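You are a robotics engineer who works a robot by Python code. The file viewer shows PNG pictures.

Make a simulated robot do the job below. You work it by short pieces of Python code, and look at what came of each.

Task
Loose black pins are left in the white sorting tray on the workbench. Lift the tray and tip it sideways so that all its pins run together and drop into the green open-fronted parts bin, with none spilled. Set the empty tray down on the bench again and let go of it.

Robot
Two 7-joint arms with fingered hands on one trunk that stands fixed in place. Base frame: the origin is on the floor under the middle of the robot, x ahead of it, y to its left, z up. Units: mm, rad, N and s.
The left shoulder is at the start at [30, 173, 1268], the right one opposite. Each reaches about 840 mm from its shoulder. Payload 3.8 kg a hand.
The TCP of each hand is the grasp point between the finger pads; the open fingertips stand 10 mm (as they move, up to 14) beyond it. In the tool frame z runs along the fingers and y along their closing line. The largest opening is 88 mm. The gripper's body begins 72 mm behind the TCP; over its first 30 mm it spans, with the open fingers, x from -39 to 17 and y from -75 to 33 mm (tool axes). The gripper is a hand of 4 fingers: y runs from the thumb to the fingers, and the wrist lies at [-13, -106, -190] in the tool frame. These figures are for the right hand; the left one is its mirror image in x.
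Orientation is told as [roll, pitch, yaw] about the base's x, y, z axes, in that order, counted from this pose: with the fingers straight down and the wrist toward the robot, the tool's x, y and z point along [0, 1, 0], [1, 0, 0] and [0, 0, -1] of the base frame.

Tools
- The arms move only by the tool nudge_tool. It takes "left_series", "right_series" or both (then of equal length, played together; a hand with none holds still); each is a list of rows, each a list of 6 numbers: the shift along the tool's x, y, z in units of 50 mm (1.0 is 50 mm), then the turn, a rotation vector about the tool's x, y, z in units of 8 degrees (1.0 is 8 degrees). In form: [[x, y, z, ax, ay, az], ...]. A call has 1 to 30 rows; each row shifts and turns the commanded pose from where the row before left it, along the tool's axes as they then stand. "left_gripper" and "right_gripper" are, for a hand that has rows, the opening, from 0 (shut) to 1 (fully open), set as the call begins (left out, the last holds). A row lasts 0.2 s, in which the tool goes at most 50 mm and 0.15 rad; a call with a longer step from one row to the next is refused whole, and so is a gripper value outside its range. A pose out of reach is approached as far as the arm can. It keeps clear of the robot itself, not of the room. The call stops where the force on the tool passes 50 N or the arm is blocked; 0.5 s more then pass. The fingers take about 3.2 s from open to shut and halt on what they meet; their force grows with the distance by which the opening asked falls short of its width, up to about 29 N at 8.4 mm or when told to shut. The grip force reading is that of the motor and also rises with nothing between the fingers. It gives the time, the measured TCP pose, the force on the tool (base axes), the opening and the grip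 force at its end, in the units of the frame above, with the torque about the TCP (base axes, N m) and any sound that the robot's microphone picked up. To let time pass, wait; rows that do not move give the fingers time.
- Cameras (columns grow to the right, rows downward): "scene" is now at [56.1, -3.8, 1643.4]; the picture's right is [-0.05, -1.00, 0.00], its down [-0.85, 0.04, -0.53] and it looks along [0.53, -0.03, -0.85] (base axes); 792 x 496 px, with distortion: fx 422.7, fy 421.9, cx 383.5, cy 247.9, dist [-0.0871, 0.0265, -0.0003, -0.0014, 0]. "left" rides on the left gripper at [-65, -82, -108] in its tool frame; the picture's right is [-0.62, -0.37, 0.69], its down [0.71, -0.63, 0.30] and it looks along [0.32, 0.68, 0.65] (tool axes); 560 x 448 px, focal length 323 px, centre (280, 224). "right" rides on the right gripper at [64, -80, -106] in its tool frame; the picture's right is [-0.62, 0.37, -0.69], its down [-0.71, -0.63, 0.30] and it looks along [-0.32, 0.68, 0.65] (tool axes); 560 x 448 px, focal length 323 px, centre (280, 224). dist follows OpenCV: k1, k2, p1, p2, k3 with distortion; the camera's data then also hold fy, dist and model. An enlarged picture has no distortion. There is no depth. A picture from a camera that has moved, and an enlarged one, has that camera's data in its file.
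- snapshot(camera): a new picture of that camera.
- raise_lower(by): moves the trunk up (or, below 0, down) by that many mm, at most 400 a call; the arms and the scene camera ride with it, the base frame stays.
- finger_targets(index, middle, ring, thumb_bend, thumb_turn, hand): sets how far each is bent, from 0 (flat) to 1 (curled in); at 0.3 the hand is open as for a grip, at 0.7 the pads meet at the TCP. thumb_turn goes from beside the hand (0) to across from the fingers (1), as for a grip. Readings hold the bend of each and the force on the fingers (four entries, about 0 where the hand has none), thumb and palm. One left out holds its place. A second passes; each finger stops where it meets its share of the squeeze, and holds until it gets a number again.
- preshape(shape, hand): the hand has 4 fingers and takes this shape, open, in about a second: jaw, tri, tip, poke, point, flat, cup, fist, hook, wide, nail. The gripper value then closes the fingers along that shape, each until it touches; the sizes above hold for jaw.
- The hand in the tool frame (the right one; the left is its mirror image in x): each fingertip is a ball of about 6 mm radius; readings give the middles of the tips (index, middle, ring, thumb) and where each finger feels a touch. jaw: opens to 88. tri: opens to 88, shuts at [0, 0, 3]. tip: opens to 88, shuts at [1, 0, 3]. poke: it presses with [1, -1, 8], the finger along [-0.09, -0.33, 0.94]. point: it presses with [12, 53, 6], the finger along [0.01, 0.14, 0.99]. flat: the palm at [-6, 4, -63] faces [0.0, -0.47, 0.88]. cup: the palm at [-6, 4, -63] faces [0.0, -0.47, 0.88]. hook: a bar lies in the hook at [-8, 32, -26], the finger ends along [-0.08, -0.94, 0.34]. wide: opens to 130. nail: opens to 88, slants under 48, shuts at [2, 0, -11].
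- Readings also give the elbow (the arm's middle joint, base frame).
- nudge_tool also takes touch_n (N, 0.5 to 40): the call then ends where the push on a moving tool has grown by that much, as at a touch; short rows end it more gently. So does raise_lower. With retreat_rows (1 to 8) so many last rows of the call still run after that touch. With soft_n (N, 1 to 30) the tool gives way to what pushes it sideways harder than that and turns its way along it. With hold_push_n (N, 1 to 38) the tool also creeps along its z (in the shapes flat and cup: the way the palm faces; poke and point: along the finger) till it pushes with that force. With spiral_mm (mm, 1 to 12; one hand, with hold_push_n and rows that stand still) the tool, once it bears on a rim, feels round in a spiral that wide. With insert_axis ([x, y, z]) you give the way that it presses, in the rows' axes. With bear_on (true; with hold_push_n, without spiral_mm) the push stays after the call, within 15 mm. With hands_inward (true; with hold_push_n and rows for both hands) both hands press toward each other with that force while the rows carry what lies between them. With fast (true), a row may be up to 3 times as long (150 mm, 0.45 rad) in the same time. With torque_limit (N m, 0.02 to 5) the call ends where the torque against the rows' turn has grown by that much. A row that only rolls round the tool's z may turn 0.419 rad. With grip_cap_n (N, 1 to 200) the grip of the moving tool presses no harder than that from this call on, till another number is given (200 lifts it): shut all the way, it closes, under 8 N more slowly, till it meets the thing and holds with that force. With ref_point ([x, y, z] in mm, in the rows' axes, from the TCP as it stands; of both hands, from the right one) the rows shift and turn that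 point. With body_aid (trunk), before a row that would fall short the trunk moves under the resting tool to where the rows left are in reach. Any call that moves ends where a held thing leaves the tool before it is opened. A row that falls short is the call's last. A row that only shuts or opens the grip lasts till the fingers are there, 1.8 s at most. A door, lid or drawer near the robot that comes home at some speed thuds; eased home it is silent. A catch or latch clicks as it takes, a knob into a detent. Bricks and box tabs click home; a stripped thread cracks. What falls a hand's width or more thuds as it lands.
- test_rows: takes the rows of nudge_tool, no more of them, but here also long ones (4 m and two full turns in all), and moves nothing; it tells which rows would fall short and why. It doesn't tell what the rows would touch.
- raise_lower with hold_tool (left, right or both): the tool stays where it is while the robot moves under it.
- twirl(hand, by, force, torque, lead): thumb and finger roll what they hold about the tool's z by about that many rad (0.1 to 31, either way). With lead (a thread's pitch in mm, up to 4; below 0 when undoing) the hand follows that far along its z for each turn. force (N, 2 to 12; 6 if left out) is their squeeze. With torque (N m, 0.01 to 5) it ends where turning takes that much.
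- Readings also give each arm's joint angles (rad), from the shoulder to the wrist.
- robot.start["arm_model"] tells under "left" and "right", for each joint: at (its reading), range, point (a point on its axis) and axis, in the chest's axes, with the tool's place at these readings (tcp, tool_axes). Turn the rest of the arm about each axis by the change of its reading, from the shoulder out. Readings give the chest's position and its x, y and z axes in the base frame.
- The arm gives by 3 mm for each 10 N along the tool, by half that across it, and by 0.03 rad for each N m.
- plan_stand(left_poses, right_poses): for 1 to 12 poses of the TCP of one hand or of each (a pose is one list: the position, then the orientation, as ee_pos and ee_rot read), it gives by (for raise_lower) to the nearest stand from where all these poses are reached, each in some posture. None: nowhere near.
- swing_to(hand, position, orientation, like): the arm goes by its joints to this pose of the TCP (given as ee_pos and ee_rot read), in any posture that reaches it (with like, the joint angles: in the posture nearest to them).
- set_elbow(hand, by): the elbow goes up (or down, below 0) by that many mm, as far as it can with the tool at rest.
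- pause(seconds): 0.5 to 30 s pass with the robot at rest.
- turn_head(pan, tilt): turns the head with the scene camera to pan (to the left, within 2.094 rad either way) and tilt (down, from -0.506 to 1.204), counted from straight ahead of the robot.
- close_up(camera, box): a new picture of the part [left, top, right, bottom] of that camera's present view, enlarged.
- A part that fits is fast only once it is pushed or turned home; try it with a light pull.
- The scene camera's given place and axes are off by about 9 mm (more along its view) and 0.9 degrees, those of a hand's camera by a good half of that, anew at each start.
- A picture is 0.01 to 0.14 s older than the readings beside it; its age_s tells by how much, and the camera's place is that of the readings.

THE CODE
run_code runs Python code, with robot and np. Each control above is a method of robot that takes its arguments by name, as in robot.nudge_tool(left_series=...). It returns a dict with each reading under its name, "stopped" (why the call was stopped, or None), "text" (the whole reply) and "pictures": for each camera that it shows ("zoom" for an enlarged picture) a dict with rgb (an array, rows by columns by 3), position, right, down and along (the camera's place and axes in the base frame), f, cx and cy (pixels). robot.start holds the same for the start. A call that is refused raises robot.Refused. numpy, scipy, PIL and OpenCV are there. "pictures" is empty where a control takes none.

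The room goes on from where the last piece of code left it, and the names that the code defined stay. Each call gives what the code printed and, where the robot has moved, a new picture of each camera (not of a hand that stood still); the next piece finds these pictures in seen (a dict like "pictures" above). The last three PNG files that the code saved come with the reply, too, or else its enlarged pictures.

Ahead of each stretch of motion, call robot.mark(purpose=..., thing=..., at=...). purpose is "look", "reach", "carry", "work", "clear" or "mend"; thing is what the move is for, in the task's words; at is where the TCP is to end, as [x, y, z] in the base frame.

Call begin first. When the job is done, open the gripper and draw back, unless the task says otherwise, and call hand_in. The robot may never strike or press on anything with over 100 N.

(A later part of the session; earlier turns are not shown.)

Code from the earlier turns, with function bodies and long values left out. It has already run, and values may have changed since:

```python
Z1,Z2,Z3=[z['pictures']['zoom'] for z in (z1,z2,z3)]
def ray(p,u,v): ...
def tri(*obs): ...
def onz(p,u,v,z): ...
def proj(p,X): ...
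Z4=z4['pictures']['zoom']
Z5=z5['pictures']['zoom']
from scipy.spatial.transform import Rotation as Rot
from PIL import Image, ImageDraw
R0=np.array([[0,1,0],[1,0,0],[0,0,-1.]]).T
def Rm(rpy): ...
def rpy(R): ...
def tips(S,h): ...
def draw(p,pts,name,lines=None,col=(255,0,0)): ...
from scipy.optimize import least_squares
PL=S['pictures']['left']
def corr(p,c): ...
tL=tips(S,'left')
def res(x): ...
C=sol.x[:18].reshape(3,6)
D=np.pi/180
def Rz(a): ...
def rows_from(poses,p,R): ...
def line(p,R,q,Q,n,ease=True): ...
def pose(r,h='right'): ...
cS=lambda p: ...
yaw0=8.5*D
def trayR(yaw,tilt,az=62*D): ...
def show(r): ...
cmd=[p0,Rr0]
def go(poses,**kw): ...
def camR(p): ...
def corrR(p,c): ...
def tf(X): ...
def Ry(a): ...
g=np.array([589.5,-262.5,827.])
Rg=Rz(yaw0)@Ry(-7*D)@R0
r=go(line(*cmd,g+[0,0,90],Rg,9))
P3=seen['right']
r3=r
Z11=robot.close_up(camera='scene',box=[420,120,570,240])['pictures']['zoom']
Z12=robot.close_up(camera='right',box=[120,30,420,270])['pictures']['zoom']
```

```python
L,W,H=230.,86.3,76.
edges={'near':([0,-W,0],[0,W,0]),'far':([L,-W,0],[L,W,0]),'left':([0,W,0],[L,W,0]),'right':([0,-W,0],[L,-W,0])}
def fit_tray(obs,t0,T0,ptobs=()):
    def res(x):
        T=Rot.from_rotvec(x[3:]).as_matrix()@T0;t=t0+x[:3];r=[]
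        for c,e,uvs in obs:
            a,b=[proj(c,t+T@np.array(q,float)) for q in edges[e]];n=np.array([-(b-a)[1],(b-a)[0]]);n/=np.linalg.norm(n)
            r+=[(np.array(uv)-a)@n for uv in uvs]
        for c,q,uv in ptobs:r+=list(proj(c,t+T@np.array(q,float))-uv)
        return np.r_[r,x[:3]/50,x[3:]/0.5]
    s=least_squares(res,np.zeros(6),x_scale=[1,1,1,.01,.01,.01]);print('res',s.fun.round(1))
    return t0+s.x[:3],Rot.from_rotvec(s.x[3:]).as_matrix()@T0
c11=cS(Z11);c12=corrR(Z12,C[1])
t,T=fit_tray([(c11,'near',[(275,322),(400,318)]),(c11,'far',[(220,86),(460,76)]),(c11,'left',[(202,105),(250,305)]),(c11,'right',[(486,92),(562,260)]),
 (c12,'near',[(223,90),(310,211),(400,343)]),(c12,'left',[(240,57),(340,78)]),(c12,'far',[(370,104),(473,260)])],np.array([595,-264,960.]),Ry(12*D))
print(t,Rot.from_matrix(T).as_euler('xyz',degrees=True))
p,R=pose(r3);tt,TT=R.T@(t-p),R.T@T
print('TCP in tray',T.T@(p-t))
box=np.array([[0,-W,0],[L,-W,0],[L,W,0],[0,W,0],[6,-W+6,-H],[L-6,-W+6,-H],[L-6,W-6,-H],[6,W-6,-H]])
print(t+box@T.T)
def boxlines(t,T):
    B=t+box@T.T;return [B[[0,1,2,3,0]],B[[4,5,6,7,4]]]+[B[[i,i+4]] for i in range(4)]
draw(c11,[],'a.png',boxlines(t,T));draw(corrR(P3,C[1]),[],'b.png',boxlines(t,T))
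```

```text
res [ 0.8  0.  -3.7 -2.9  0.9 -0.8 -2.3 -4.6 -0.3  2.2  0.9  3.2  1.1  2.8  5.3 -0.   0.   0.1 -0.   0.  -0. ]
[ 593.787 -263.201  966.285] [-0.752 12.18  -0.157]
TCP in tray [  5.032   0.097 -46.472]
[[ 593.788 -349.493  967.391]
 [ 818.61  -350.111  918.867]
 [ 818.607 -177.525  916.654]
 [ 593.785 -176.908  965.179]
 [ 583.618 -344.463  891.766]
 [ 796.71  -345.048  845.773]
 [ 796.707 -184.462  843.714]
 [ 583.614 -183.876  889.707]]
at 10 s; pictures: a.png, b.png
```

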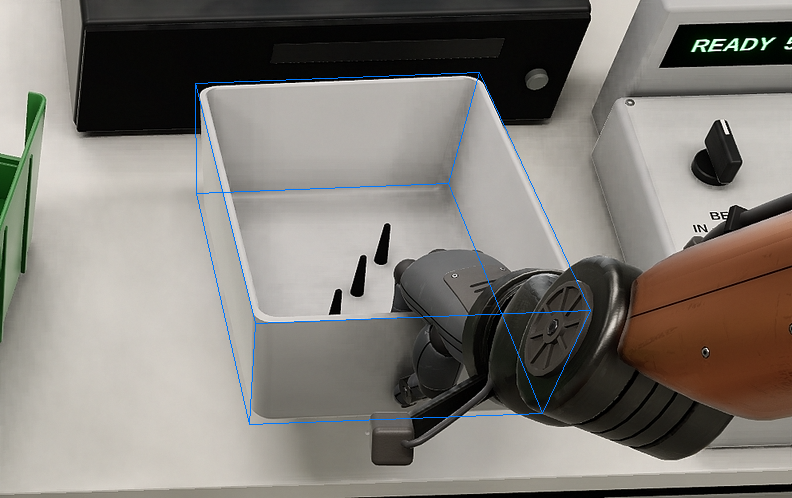

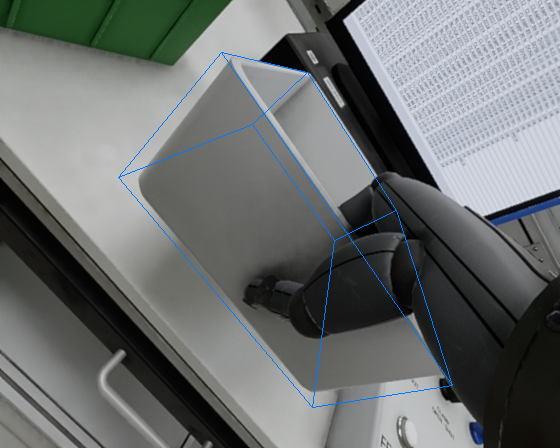

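```python
L,W=227.5,85.
edges={'near':([0,-W,0],[0,W,0]),'far':([L,-W,0],[L,W,0]),'left':([0,W,0],[L,W,0]),'right':([0,-W,0],[L,-W,0])}
box=np.array([[0,-W,0],[L,-W,0],[L,W,0],[0,W,0],[6,-W+6,-H],[L-6,-W+6,-H],[L-6,W-6,-H],[6,W-6,-H]])
c5=cS(Z5);c4=corr(Z4,C[2]);cl=corr(PL,C[2])
print('knob',tri((c5,148,87),(c4,58,60)),'knob2',tri((c5,232,44),(cl,302,38)))
print('feeder',tri((cS(Z2),242,53),(c4,235,208)),tri((cS(Z2),185,31),(c4,192,224)))
binc=np.array([[578.5,-13.7,930],[797.8,-84,930],[842.3,54,930],[625.9,124.8,930]]);bc=binc.mean(0)
bu=(binc[1]+binc[2]-binc[0]-binc[3]);bu/=np.linalg.norm(bu);bv=np.cross([0,0,1],bu);print(bc,bu)
def inbin(X):return np.c_[(np.atleast_2d(X)-bc)@bu,(np.atleast_2d(X)-bc)@bv,np.atleast_2d(X)[:,2]-930]
lipT=np.array([L-4,W-4,0])
E=[(0,1),(1,2),(2,3),(3,0),(4,5),(5,6),(6,7),(7,4),(0,4),(1,5),(2,6),(3,7)]
samp=np.vstack([np.linspace(box[a],box[b],25) for a,b in E])
def clear_bin(t,T):
    q=inbin(t+samp@T.T);d=np.c_[np.abs(q[:,0])-115,np.abs(q[:,1])-73,q[:,2]];return np.linalg.norm(np.maximum(d,0),axis=1).min()
def hand_for(lip,T,tt,TT):
    R=T@TT.T;return lip-T@lipT-R@tt,R
def report(poses,tt,TT):
    for p,R in poses:
        T=R@TT;t=p+R@tt;gv=-T[2];P=t+samp@T.T
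        print(p.round(),'tilt %.0f az %.0f'%(np.arccos(-gv[2])/D,np.arctan2(gv[1],gv[0])/D),'lip',inbin(t+T@lipT)[0].round(),'clr %.0f'%clear_bin(t,T),'xmax %.0f zmin %.0f'%(P[:,0].max(),P[:,2].min()),'wr %.0f'%np.linalg.norm(p+R@[-13,-106,-190]-[30,-173,1268]),'LH %.0f'%min(np.linalg.norm(P-q,axis=1).min() for q in tL))
def bez(P,s):
    P=[np.array(q,float) for q in P]
    while len(P)>1:P=[a+(b-a)*s for a,b in zip(P,P[1:])]
    return P[0]
head=150*D;az=47*D
pe,Re=hand_for(bc-15*bu+[0,0,45],trayR(head-az,72*D,az),tt,TT)
pa,Ra=cmd;rv=Rot.from_matrix(Ra.T@Re).as_rotvec();print(np.linalg.norm(rv)/D)
N=28;path=[]
for i in range(1,N+1):
    s=i/N;sp=s*s*(3-2*s);u=np.clip((s-0.1)/0.9,0,1);sr=u*u*(3-2*u)
    path.append((bez([pa,pa+[0,0,230],pe+[-100,-40,0],pe],sp),Ra@Rot.from_rotvec(rv*sr).as_matrix()))
report(path,tt,TT)
def flop(a):
    F=Rot.from_rotvec(TT[:,1]*-a).as_matrix();return F@tt,F@TT
ext=[hand_for(bc+[0,0,25],trayR(head-az,ti*D,az),*flop(f*D)) for ti,f in[(95,0),(100,15),(105,35),(120,35),(135,35)]]
print([q.round() for q,_ in ext])
print(robot.test_rows(right_series=rows_from(path[1::2]+ext,*cmd))['text'])
```

```text
knob (array([1028.9,  128.8, 1059.9]), [1.0, 1.0]) knob2 (array([1180. ,   14.4, 1011.2]), [18.2, 18.2])
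feeder (array([838.1, 120.4, 937.4]), [1.4, 1.4]) (array([859.9, 159. , 939.7]), [0.3, 0.3])
[711.125  20.275 930.   ] [ 0.951 -0.308  0.   ]
120.37301548548102
[ 590. -262.  920.] tilt 12 az 4 lip [ 158. -160.  -11.] clr 92 xmax 817 zmin 845 wr 483 LH 430
[ 590. -262.  927.] tilt 12 az 4 lip [ 158. -160.   -3.] clr 92 xmax 817 zmin 853 wr 480 LH 426
[ 590. -262.  938.] tilt 12 az 4 lip [ 158. -160.    8.] clr 92 xmax 817 zmin 864 wr 477 LH 419
[ 590. -262.  953.] tilt 12 az 6 lip [ 157. -157.   23.] clr 92 xmax 818 zmin 879 wr 472 LH 410
[ 591. -260.  971.] tilt 12 az 12 lip [ 153. -151.   39.] clr 87 xmax 821 zmin 896 wr 468 LH 399
[ 592. -258.  990.] tilt 12 az 20 lip [ 148. -142.   58.] clr 80 xmax 825 zmin 914 wr 463 LH 387
[ 593. -256. 1010.] tilt 12 az 30 lip [ 140. -131.   76.] clr 73 xmax 829 zmin 932 wr 460 LH 374
[ 595. -252. 1030.] tilt 14 az 40 lip [ 131. -117.   93.] clr 66 xmax 834 zmin 950 wr 458 LH 358
[ 598. -247. 1049.] tilt 16 az 49 lip [ 120. -101.  109.] clr 62 xmax 839 zmin 966 wr 457 LH 341
[ 602. -240. 1068.] tilt 18 az 56 lip [107. -84. 122.] clr 63 xmax 843 zmin 981 wr 457 LH 323
[ 607. -233. 1085.] tilt 22 az 61 lip [ 93. -66. 132.] clr 67 xmax 847 zmin 993 wr 459 LH 304
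[ 612. -225. 1100.] tilt 25 az 64 lip [ 77. -48. 139.] clr 72 xmax 849 zmin 1002 wr 463 LH 285
[ 619. -216. 1113.] tilt 30 az 65 lip [ 62. -32. 142.] clr 78 xmax 850 zmin 1008 wr 468 LH 268
[ 627. -206. 1124.] tilt 34 az 66 lip [ 46. -17. 142.] clr 81 xmax 851 zmin 1011 wr 474 LH 253
[ 635. -196. 1133.] tilt 38 az 66 lip [ 31.  -4. 139.] clr 81 xmax 853 zmin 1011 wr 482 LH 241
[ 644. -186. 1141.] tilt 42 az 65 lip [ 17.   7. 133.] clr 79 xmax 855 zmin 1009 wr 490 LH 233
[ 654. -176. 1146.] tilt 47 az 64 lip [  5.  15. 125.] clr 75 xmax 856 zmin 1005 wr 499 LH 230
[ 664. -167. 1151.] tilt 51 az 62 lip [ -5.  20. 116.] clr 69 xmax 856 zmin 999 wr 508 LH 226
[ 675. -158. 1154.] tilt 54 az 60 lip [-13.  22. 105.] clr 63 xmax 855 zmin 993 wr 519 LH 221
[ 685. -150. 1156.] tilt 58 az 58 lip [-19.  23.  94.] clr 56 xmax 853 zmin 986 wr 529 LH 217
[ 695. -143. 1157.] tilt 61 az 56 lip [-22.  21.  84.] clr 50 xmax 852 zmin 980 wr 539 LH 211
[ 705. -136. 1158.] tilt 64 az 54 lip [-23.  18.  74.] clr 44 xmax 850 zmin 974 wr 548 LH 204
[ 714. -131. 1158.] tilt 66 az 52 lip [-23.  14.  66.] clr 38 xmax 849 zmin 968 wr 557 LH 200
[ 722. -127. 1158.] tilt 68 az 51 lip [-21.  10.  58.] clr 33 xmax 847 zmin 963 wr 565 LH 197
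[ 729. -124. 1159.] tilt 70 az 49 lip [-19.   6.  53.] clr 29 xmax 846 zmin 959 wr 572 LH 196
[ 734. -122. 1159.] tilt 71 az 48 lip [-17.   3.  48.] clr 26 xmax 846 zmin 956 wr 577 LH 195
[ 737. -120. 1159.] tilt 72 az 47 lip [-16.   1.  46.] clr 25 xmax 845 zmin 955 wr 580 LH 195
[ 739. -120. 1159.] tilt 72 az 47 lip [-15.  -0.  45.] clr 24 xmax 845 zmin 954 wr 581 LH 195
[array([ 683.,  -84., 1166.]), array([ 667.,  -75., 1168.]), array([ 651.,  -66., 1168.]), array([ 604.,  -38., 1159.]), array([ 560.,  -13., 1135.])]
every row is in reach
right fingertips at the last pose, as now bent (base frame): [[562.0, -19.0, 1135.0], [562.0, -5.0, 1143.0], [559.0, 7.0, 1149.0], [552.0, -17.0, 1140.0]]
at 10 s; pictures: scene
```

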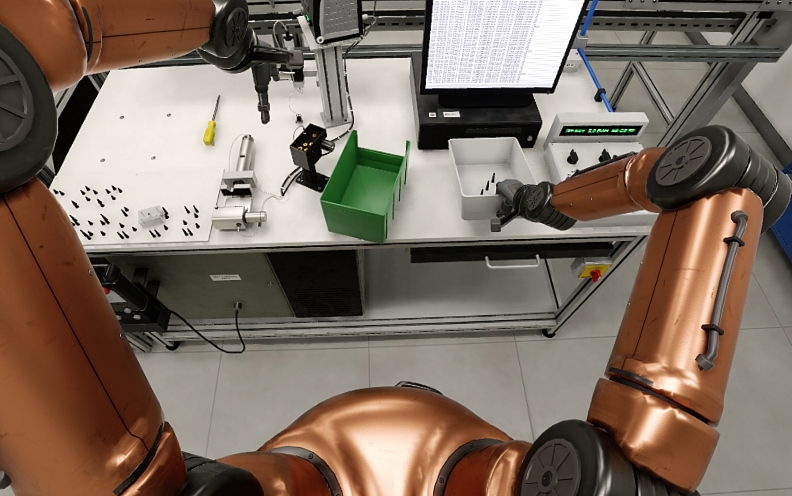

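```python
def pth(s):
    sp=s*s*(3-2*s);u=np.clip((s-0.1)/0.9,0,1);sr=u*u*(3-2*u)
    return (bez([pa,pa+[0,0,230],pe+[-100,-40,0],pe],sp),Ra@Rot.from_rotvec(rv*sr).as_matrix())
ss=list(range(1,17))+[16.9,17.7,18.3,18.75,19]
pp=[pth(s/28) for s in ss]
robot.mark(purpose='carry',thing='white sorting tray',at=pp[-1][0].tolist())
r=go(pp);show(r);print(r['text'].split('\n')[-3:])
Z13=robot.close_up(camera='scene',box=[310,60,520,240])['pictures']['zoom']
Z14=robot.close_up(camera='right',box=[120,20,420,260])['pictures']['zoom']
```

```text
stopped None
time 14.9
right_ee_pos [675.4, -158.5, 1155.3]
right_ee_rot [-0.744, 0.296, 1.342]
right_contact_force [-0.4, 0.4, -2.3]
right_torque [-0.21, 0.07, -0.04]
right_opening 0.0
right_grip_force 28.8
right_finger forces [16.8, 7.5, 9.2, 0.1, 32.3, 0.0]
right_fingertips [[5.5, 0.3, 2.9], [-11.0, 2.1, 2.6], [-25.2, 3.6, 1.1], [-2.4, -10.3, 2.1]]
right_joint angles [0.216, 0.81, 0.374, 1.408, -0.735, 0.358, -1.248]
right_elbow [282.0, -280.3, 1440.9]
chest position [1.1, 0.5, 1267.8]
left_ee_pos [590.8, 162.8, 1233.2]
['chest position: [1.1, 0.5, 1267.8]', 'chest axes: [[1.0, 0.0, -0.0006], [0.0, 1.0, 0.0002], [0.0006, -0.0002, 1.0]]', 'head pan, tilt: [-0.049, 1.012]']
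at 15 s; pictures: scene, right, 028_zoom.png, 029_zoom.png
```

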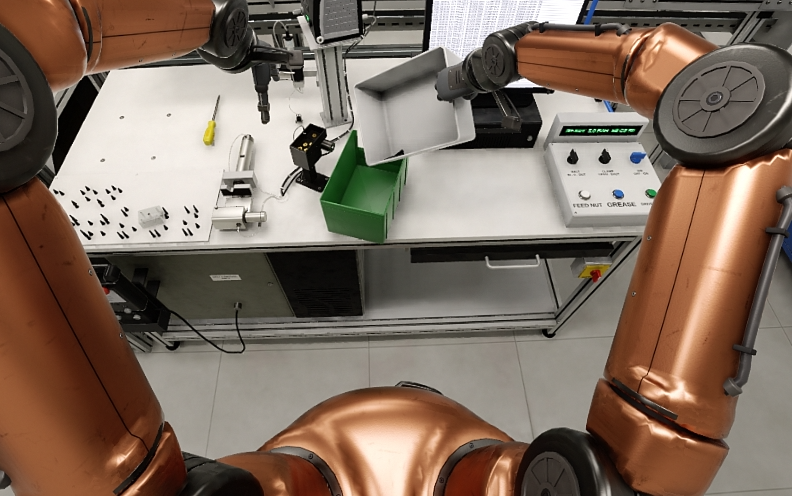

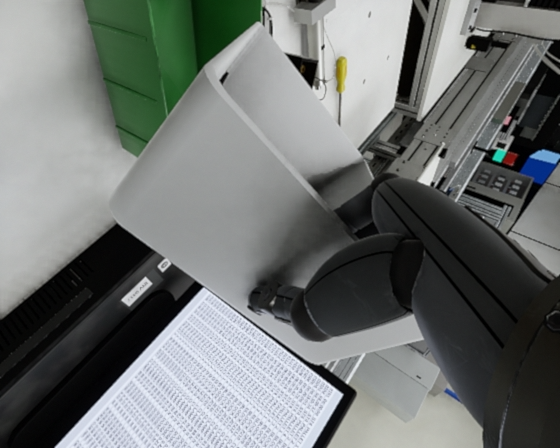

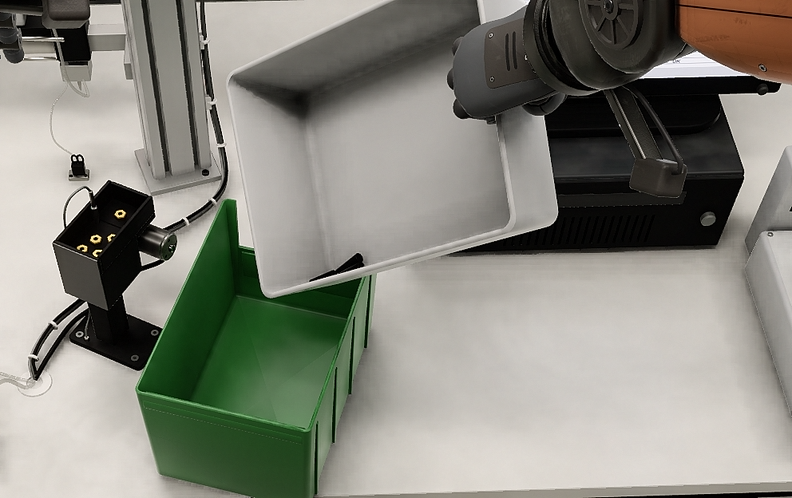

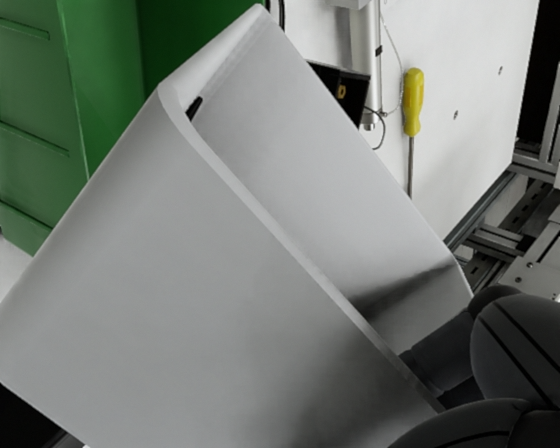

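```python
r4=r
c13=cS(Z13);c14=corrR(Z14,C[1]);p,R=pose(r)
t,T=fit_tray([(c13,'near',[(504,130),(515,210)]),(c13,'far',[(228,92),(261,285)]),(c13,'left',[(282,296),(500,240)]),(c13,'right',[(240,68),(380,1)]),
 (c14,'near',[(185,140),(310,279),(420,400)]),(c14,'left',[(175,70),(245,12)]),(c14,'far',[(280,27),(450,250)])],p+R@tt,R@TT)
print('rel change',Rot.from_matrix((R@TT).T@T).as_rotvec()/D,'TCP in tray',T.T@(p-t))
tt0,TT0=tt,TT
tt,TT=R.T@(t-p),R.T@T
report([(p,R)],tt,TT);print('head',np.arctan2(T[1,2],T[0,2])/D)
PL4=robot.snapshot(camera='left')['pictures']['left']
Z15=robot.close_up(camera='scene',box=[360,125,430,175])['pictures']['zoom']
draw(c13,[],'a.png',boxlines(t,T));draw(corr(PL4,C[2]),[],'b.png',boxlines(t,T));draw(Z15,[],'c.png')
```

```text
res [ 0.6  1.9 -2.4 -1.8 -0.9 -5.1 -0.7 -0.2  0.8 -0.4 -0.6  1.7  0.   0.2  2.1 -0.1 -0.1  0.1 -0.3  0.3  0.3]
rel change [-2.463  1.168 15.687] TCP in tray [ 13.091   0.078 -48.883]
[ 675. -158. 1155.] tilt 57 az 45 lip [-56. -21.  79.] clr 40 xmax 818 zmin 970 wr 520 LH 221
head 128.35149242345318
at 15 s; pictures: a.png, b.png, c.png
```

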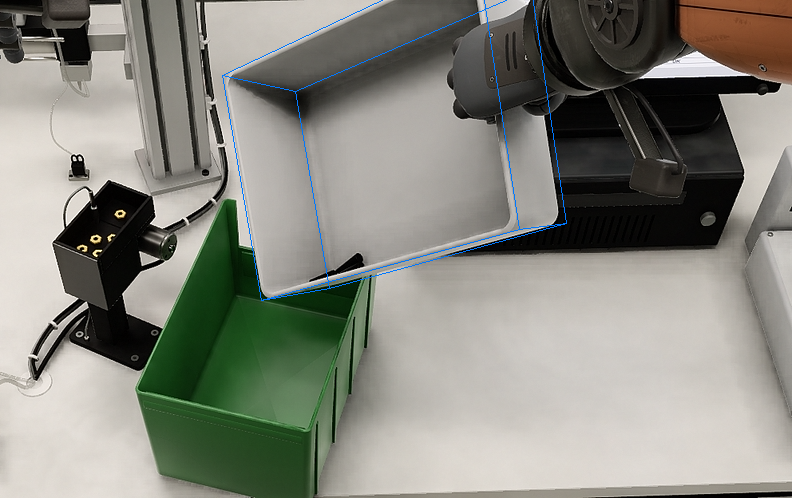

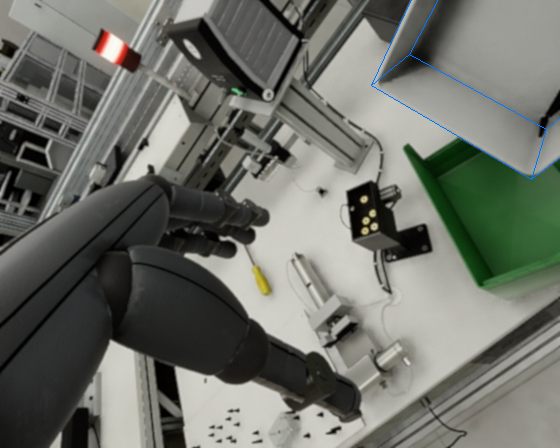

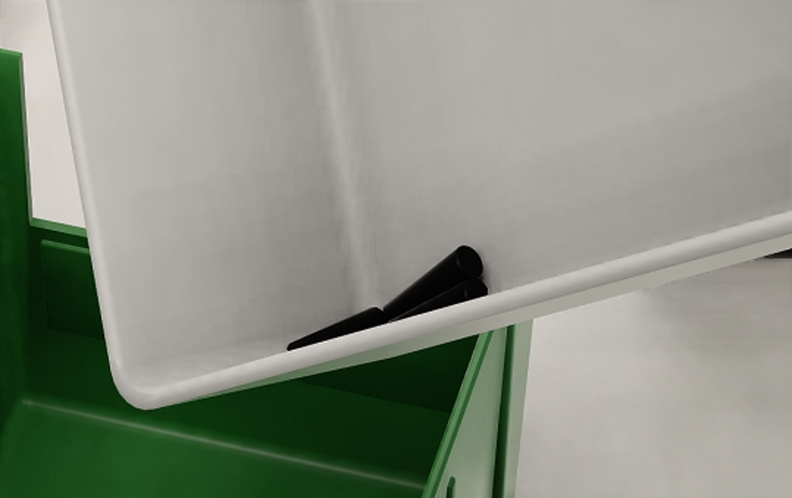

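```python
wall=np.vstack([np.linspace(binc[a],binc[b],50) for a,b in[(0,1),(2,3),(3,0)]])
def clear_bin(t,T):
    q=(wall-t)@T;d=np.c_[np.abs(q[:,0]-L/2)-L/2,np.abs(q[:,1])-W,np.abs(q[:,2]+H/2)-H/2];return np.linalg.norm(np.maximum(d,0),axis=1).min()
def lip_path(lip,Tn,n):
    p,R=cmd;T=R@TT;l0=p+R@tt+T@lipT
    return [hand_for(l,Q,tt,TT) for l,Q in line(l0,T,lip,Tn,n)]
head=155*D;az=43*D
pp=lip_path(bc+5*bu+3*bv+[0,0,12],trayR(head-az,88*D,az),14);report(pp,tt,TT)
tr=robot.test_rows(right_series=rows_from(pp,*cmd))['text'];print(tr)
if tr.startswith('every') and min(clear_bin(p+R@tt,R@TT) for p,R in pp)>20:
    robot.mark(purpose='work',thing='tip the pins from the tray into the green parts bin',at=pp[-1][0].tolist())
    r=go(pp);show(r)
    Z16=robot.close_up(camera='scene',box=[300,60,510,240])['pictures']['zoom']
    Z17=robot.close_up(camera='right',box=[120,0,420,240])['pictures']['zoom']
    Z18=robot.close_up(camera='left',box=[300,0,560,300])['pictures']['zoom']
```

```text
[ 676. -157. 1154.] tilt 58 az 45 lip [-56. -20.  76.] clr 36 xmax 817 zmin 968 wr 519 LH 220
[ 679. -154. 1154.] tilt 59 az 45 lip [-54. -19.  73.] clr 36 xmax 820 zmin 966 wr 520 LH 218
[ 684. -150. 1154.] tilt 61 az 46 lip [-50. -17.  69.] clr 36 xmax 823 zmin 965 wr 521 LH 215
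[ 691. -144. 1155.] tilt 63 az 46 lip [-45. -16.  64.] clr 36 xmax 826 zmin 962 wr 523 LH 211
[ 698. -137. 1155.] tilt 66 az 46 lip [-39. -13.  58.] clr 37 xmax 830 zmin 960 wr 524 LH 206
[ 704. -129. 1155.] tilt 69 az 46 lip [-33. -11.  51.] clr 38 xmax 833 zmin 957 wr 526 LH 201
[ 711. -121. 1155.] tilt 73 az 46 lip [-26.  -9.  44.] clr 39 xmax 836 zmin 955 wr 527 LH 195
[ 717. -112. 1155.] tilt 76 az 45 lip [-19.  -6.  38.] clr 41 xmax 838 zmin 952 wr 528 LH 189
[ 721. -103. 1154.] tilt 79 az 45 lip [-13.  -4.  31.] clr 43 xmax 839 zmin 949 wr 529 LH 183
[ 725.  -95. 1153.] tilt 82 az 45 lip [-7. -2. 25.] clr 45 xmax 839 zmin 947 wr 530 LH 178
[ 728.  -89. 1152.] tilt 84 az 44 lip [-2.  0. 20.] clr 47 xmax 839 zmin 944 wr 530 LH 174
[ 730.  -83. 1150.] tilt 86 az 43 lip [ 2.  2. 16.] clr 49 xmax 839 zmin 940 wr 530 LH 170
[ 732.  -80. 1150.] tilt 88 az 43 lip [ 4.  3. 13.] clr 50 xmax 838 zmin 937 wr 530 LH 168
[ 732.  -79. 1149.] tilt 88 az 43 lip [ 5.  3. 12.] clr 51 xmax 838 zmin 936 wr 530 LH 167
every row is in reach
right fingertips at the last pose, as now bent (base frame): [[733.0, -82.0, 1146.0], [738.0, -72.0, 1157.0], [741.0, -62.0, 1167.0], [735.0, -86.0, 1158.0]]
stopped None
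time 18.1
right_ee_pos [732.5, -80.0, 1150.6]
right_ee_rot [-1.227, 0.617, 1.597]
right_contact_force [-0.5, -1.0, -2.2]
right_torque [-0.15, 0.05, 0.0]
right_opening 0.0
right_grip_force 29.2
right_finger forces [16.0, 5.0, 10.6, 0.0, 29.8, 0.1]
right_fingertips [[5.5, 0.3, 2.9], [-8.6, 1.7, 3.3], [-24.6, 0.4, 0.7], [0.0, -9.3, 1.7]]
right_joint angles [0.002, 0.953, 0.148, 1.34, -1.075, 0.005, -1.443]
right_elbow [312.3, -223.1, 1418.3]
chest position [1.1, 0.4, 1267.8]
left_ee_pos [590.8, 162.7, 1233.2]
at 18 s; pictures: scene, right, 035_zoom.png, 036_zoom.png, 037_zoom.png
```

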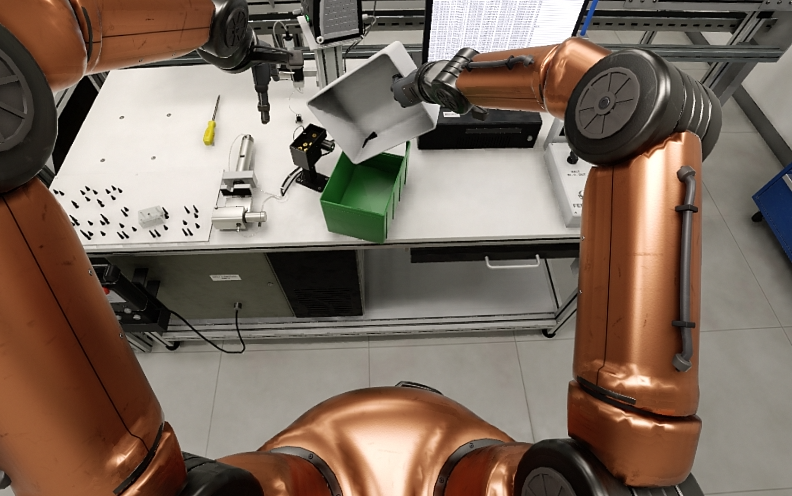

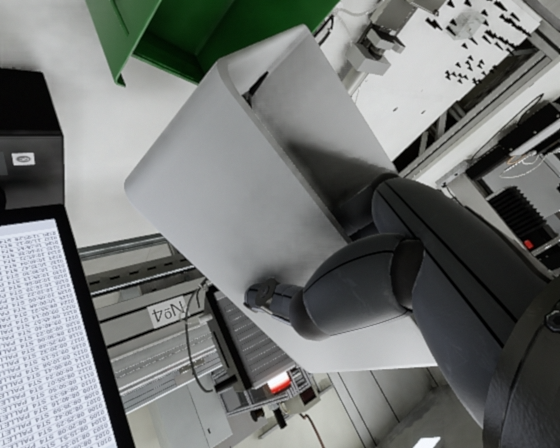

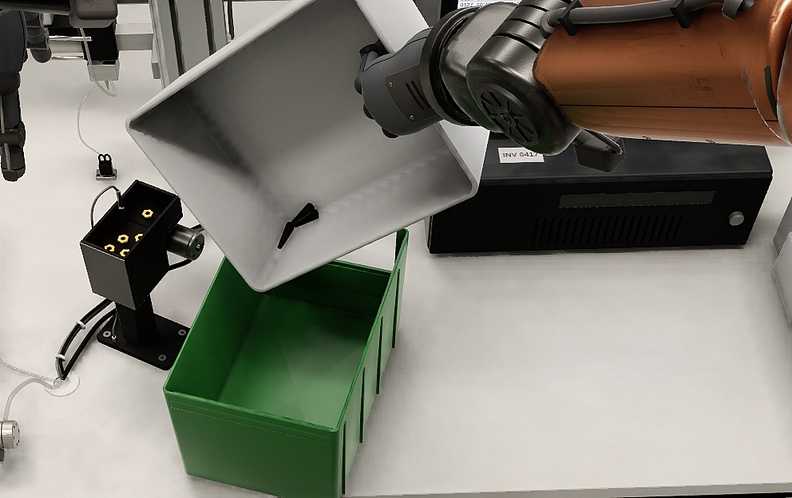

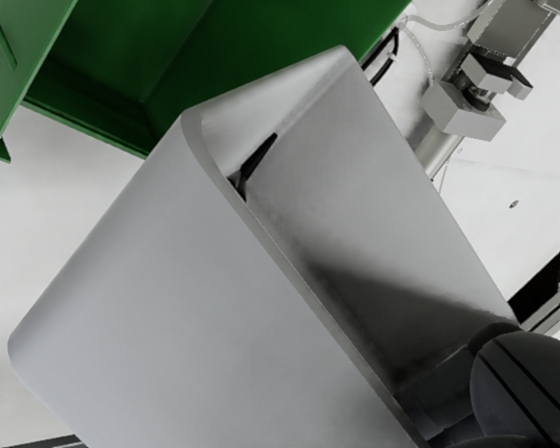

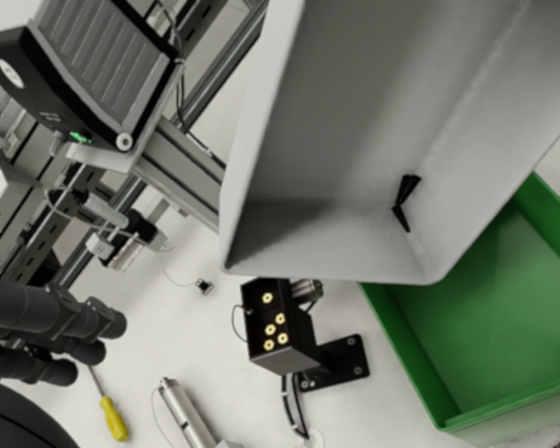

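```python
def refit(obs):
    global tt,TT
    p,R=pose(r);t,T=fit_tray(obs,p+R@tt,R@TT)
    print('rel change',Rot.from_matrix((R@TT).T@T).as_rotvec()/D,'TCP in tray',T.T@(p-t))
    tt,TT=R.T@(t-p),R.T@T
    print('tray vs hand rpy',Rot.from_matrix(R0@TT).as_euler('xyz',degrees=True))
    report([(p,R)],tt,TT);print('head',np.arctan2(T[1,2],T[0,2])/D)
a,b,c=cS(Z16),corrR(Z17,C[1]),corr(Z18,C[2])
refit([(a,'near',[(445,128),(476,181)]),(a,'far',[(130,134),(250,286)]),(a,'left',[(275,287),(468,199)]),(a,'right',[(135,115),(252,1)]),
(b,'near',[(203,168),(300,309),(395,440)]),(b,'left',[(205,101),(330,47)]),(b,'far',[(357,62),(515,316)]),
(c,'far',[(240,274),(420,284)]),(c,'left',[(452,269),(558,141)])])
print(inbin(tri((a,261,290),(b,342,47),(c,436,280))[0]))
```

```text
res [ 1.5  3.   0.3 -2.6 -0.6 -3.3 -4.1 24.1  2.9 -2.2 -3.  -3.6 -0.4 -4.7  5.3  1.8 -2.  -1.3 -1.9  0.1 -0.1  0.1  0.3  0.2  0.1]
rel change [ 4.089 -7.476 -6.135] TCP in tray [ 12.514  -0.233 -45.184]
tray vs hand rpy [ 3.321 12.778  1.198]
[ 732.  -80. 1151.] tilt 80 az 49 lip [-20.  24.  33.] clr 50 xmax 828 zmin 952 wr 531 LH 160
head 157.50965191070333
[[-17.211  21.256  30.7  ]]
at 18 s; pictures: none, as the robot has not moved
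```

```python
head=158*D;az=45*D
pe,Re=hand_for(bc-15*bu+0*bv+[0,0,8],trayR(head-az,98*D,az),*flop(14*D))
pp=line(*cmd,pe,Re,13)
for f in (0,14,30):
    print('flop',f)
    for i in (3,6,9,12):
        s=(i+1)/13;report([pp[i]],*flop(f*D*s*s*(3-2*s)))
tr=robot.test_rows(right_series=rows_from(pp,*cmd))['text'];print(tr)
if tr.startswith('every'):
    robot.mark(purpose='work',thing='tip the pins from the tray into the green parts bin',at=pp[-1][0].tolist())
    r=go(pp);show(r)
    Z16=robot.close_up(camera='scene',box=[280,60,490,240])['pictures']['zoom']
    Z17=robot.close_up(camera='right',box=[150,0,450,240])['pictures']['zoom']
    Z18=robot.close_up(camera='left',box=[300,0,560,300])['pictures']['zoom']
```

```text
flop 0
[ 720.  -76. 1149.] tilt 86 az 49 lip [-8. 22. 22.] clr 49 xmax 830 zmin 946 wr 508 LH 157
[ 702.  -72. 1149.] tilt 95 az 48 lip [11. 14. 14.] clr 49 xmax 833 zmin 938 wr 480 LH 151
[ 685.  -68. 1149.] tilt 104 az 47 lip [30.  4. 11.] clr 53 xmax 834 zmin 936 wr 461 LH 145
[ 677.  -66. 1149.] tilt 108 az 47 lip [37. -0. 12.] clr 55 xmax 834 zmin 937 wr 456 LH 143
flop 14
[ 720.  -76. 1149.] tilt 84 az 49 lip [-20.  21.  25.] clr 50 xmax 820 zmin 949 wr 508 LH 152
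[ 702.  -72. 1149.] tilt 90 az 47 lip [-18.  13.  16.] clr 51 xmax 809 zmin 941 wr 480 LH 144
[ 685.  -68. 1149.] tilt 96 az 46 lip [-16.   4.  10.] clr 52 xmax 798 zmin 935 wr 461 LH 138
[ 677.  -66. 1149.] tilt 98 az 45 lip [-15.  -0.   8.] clr 53 xmax 794 zmin 932 wr 456 LH 136
flop 30
[ 720.  -76. 1149.] tilt 82 az 49 lip [-33.  20.  28.] clr 49 xmax 808 zmin 950 wr 508 LH 147
[ 702.  -72. 1149.] tilt 84 az 48 lip [-51.   8.  23.] clr 51 xmax 779 zmin 947 wr 480 LH 134
[ 685.  -68. 1149.] tilt 86 az 46 lip [-67.  -4.  17.] clr 49 xmax 752 zmin 941 wr 461 LH 128
[ 677.  -66. 1149.] tilt 87 az 45 lip [-74. -10.  15.] clr 42 xmax 740 zmin 939 wr 456 LH 127
every row is in reach
right fingertips at the last pose, as now bent (base frame): [[679.0, -71.0, 1147.0], [681.0, -61.0, 1156.0], [681.0, -49.0, 1166.0], [675.0, -74.0, 1158.0]]
stopped None
time 20.9
right_ee_pos [677.1, -66.7, 1150.3]
right_ee_rot [-1.842, 0.762, 1.02]
right_contact_force [0.1, 0.7, -1.9]
right_torque [-0.1, 0.08, -0.03]
right_opening 0.0
right_grip_force 28.8
right_finger forces [15.8, 9.1, 6.0, 0.1, 29.0, 0.0]
right_fingertips [[5.5, 0.3, 2.9], [-10.7, 0.3, 3.2], [-24.5, 1.9, -2.2], [-0.7, -10.3, 2.3]]
right_joint angles [-0.831, 1.269, -0.902, 1.74, 0.122, -0.74, -1.85]
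right_elbow [263.4, 1.5, 1410.1]
chest position [1.0, 0.9, 1267.8]
left_ee_pos [590.7, 163.2, 1233.2]
at 21 s; pictures: scene, right, 041_zoom.png, 042_zoom.png, 043_zoom.png
```

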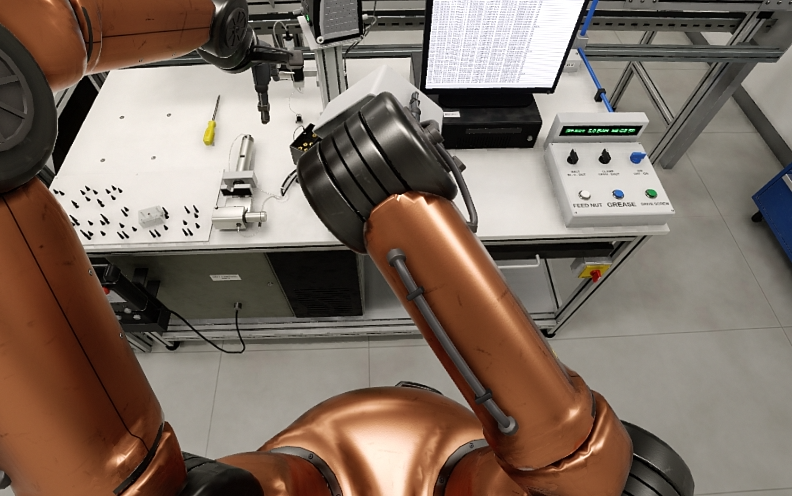

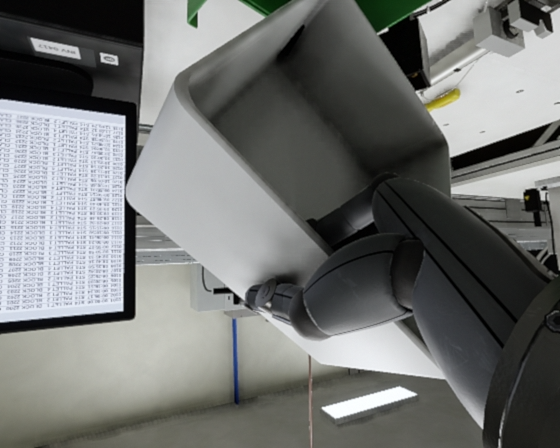

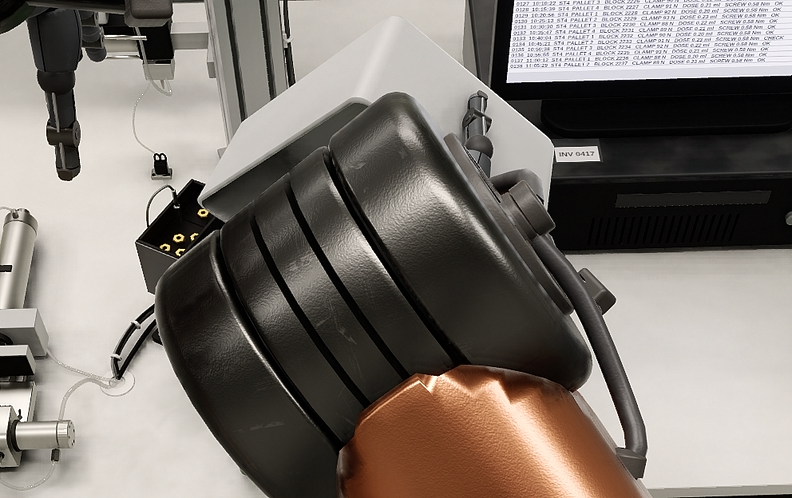

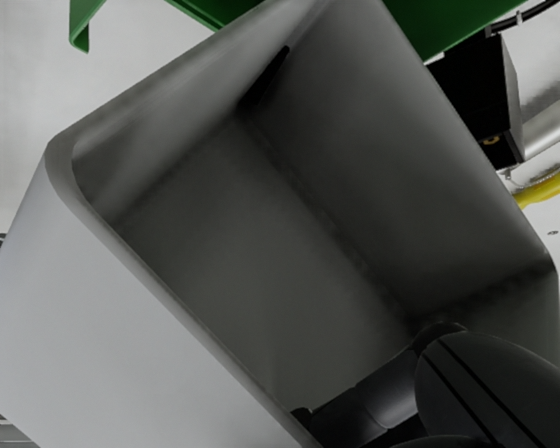

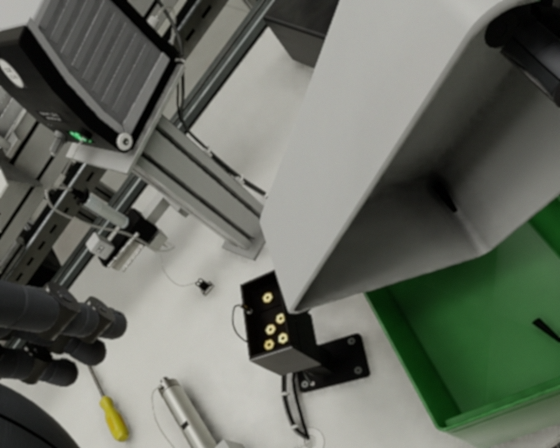

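```python
a,b,c=cS(Z16),corrR(Z17,C[1]),corr(Z18,C[2])
refit([(a,'right',[(210,190),(340,104)]),
(b,'near',[(68,207),(190,338),(298,446)]),(b,'left',[(70,123),(265,1)]),(b,'far',[(383,2),(545,243)]),
(c,'far',[(310,309),(470,262)]),(c,'left',[(495,249),(558,197)]),(c,'right',[(300,297),(480,30)])])
def bright(z,n,gm=0.5):Image.fromarray((255*(z['rgb']/255.)**gm).astype(np.uint8)).save(n)
Z19=robot.close_up(camera='right',box=[250,0,350,80])['pictures']['zoom'];bright(Z19,'a.png')
p,R=pose(r);draw(c,[],'b.png',boxlines(p+R@tt,R@TT))
print('pin in bin',inbin(onz(c,545,328,803)))
```

```text
res [ 0.3  1.6  2.7 -2.2 -0.9  0.1  0.2 -2.9 -1.4  2.5  3.7 -1.3  0.6 -2.9 -0.6 -0.3 -0.2  0.1 -0.1  0.2  0.4]
rel change [ -6.195 -11.065   1.69 ] TCP in tray [ 19.627   0.752 -54.57 ]
tray vs hand rpy [-2.687  1.709  2.836]
[ 677.  -67. 1150.] tilt 104 az 42 lip [ -5. -16.   8.] clr 44 xmax 785 zmin 933 wr 455 LH 137
head 160.16502212793262
pin in bin [[ -30.244  -23.538 -127.   ]]
at 21 s; pictures: a.png, b.png
```

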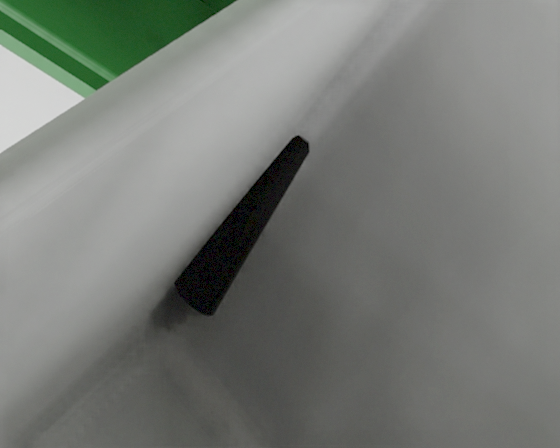

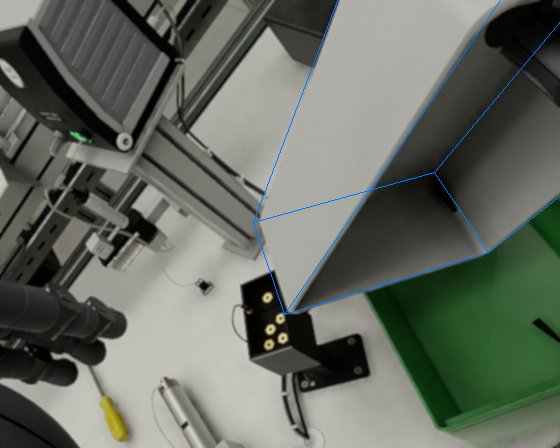

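```python
head=162*D;az=42*D
pe,Re=hand_for(bc-8*bu-3*bv+[0,0,3],trayR(head-az,122*D,az),*flop(7*D))
pp=line(*cmd,pe,Re,11)
for f in (0,7,20):
    print('flop',f)
    for i in (3,7,10):
        s=(i+1)/11;report([pp[i]],*flop(f*D*s*s*(3-2*s)))
tr=robot.test_rows(right_series=rows_from(pp,*cmd))['text'];print(tr)
if tr.startswith('every'):
    robot.mark(purpose='work',thing='tip the pins from the tray into the green parts bin',at=pp[-1][0].tolist())
    r=go(pp+[pp[-1]]*2);show(r);print([l for l in r['text'].split('\n') if 'sound' in l])
    Z16=robot.close_up(camera='scene',box=[280,60,490,240])['pictures']['zoom']
    Z17=robot.close_up(camera='right',box=[160,0,500,272])['pictures']['zoom']
    Z18=robot.close_up(camera='left',box=[300,0,560,300])['pictures']['zoom']
    bright(Z16,'a.png',1);bright(Z17,'b.png',.7);bright(Z18,'c.png',.7)
```

```text
flop 0
[ 660.  -56. 1145.] tilt 111 az 43 lip [  1. -10.   5.] clr 45 xmax 779 zmin 930 wr 445 LH 134
[ 630.  -40. 1138.] tilt 123 az 45 lip [12. -2.  9.] clr 50 xmax 779 zmin 935 wr 441 LH 136
[ 619.  -34. 1136.] tilt 127 az 45 lip [15.  0. 13.] clr 51 xmax 780 zmin 939 wr 443 LH 129
flop 7
[ 660.  -56. 1145.] tilt 110 az 42 lip [ -6. -11.   4.] clr 43 xmax 773 zmin 928 wr 445 LH 134
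[ 630.  -40. 1138.] tilt 119 az 42 lip [-7. -5.  2.] clr 45 xmax 765 zmin 927 wr 441 LH 135
[ 619.  -34. 1136.] tilt 122 az 42 lip [-8. -3.  3.] clr 45 xmax 763 zmin 928 wr 443 LH 129
flop 20
[ 660.  -56. 1145.] tilt 107 az 41 lip [-20. -14.   2.] clr 41 xmax 761 zmin 927 wr 445 LH 134
[ 630.  -40. 1138.] tilt 111 az 39 lip [-44. -14.  -6.] clr 36 xmax 734 zmin 918 wr 441 LH 134
[ 619.  -34. 1136.] tilt 112 az 38 lip [-53. -15. -10.] clr 34 xmax 725 zmin 915 wr 443 LH 129
every row is in reach
right fingertips at the last pose, as now bent (base frame): [[622.0, -39.0, 1136.0], [621.0, -26.0, 1145.0], [616.0, -14.0, 1150.0], [614.0, -39.0, 1145.0]]
stopped None
time 23.8
right_ee_pos [619.4, -34.6, 1136.7]
right_ee_rot [-2.303, 0.584, 0.685]
right_contact_force [0.3, 0.7, -1.9]
right_torque [-0.13, 0.14, 0.01]
right_opening 0.0
right_grip_force 29.1
right_finger forces [17.1, 11.0, 2.7, 0.1, 29.3, 0.0]
right_fingertips [[5.5, 0.3, 2.9], [-10.7, 0.3, 3.2], [-22.3, 2.0, -2.4], [-0.3, -9.0, 2.0]]
right_joint angles [-0.979, 1.593, -0.901, 1.801, 0.663, -1.171, -2.012]
right_elbow [230.4, 74.1, 1329.7]
chest position [1.0, 0.9, 1267.8]
left_ee_pos [590.7, 163.2, 1233.2]
[]
at 24 s; pictures: scene, right, a.png, b.png, c.png
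```

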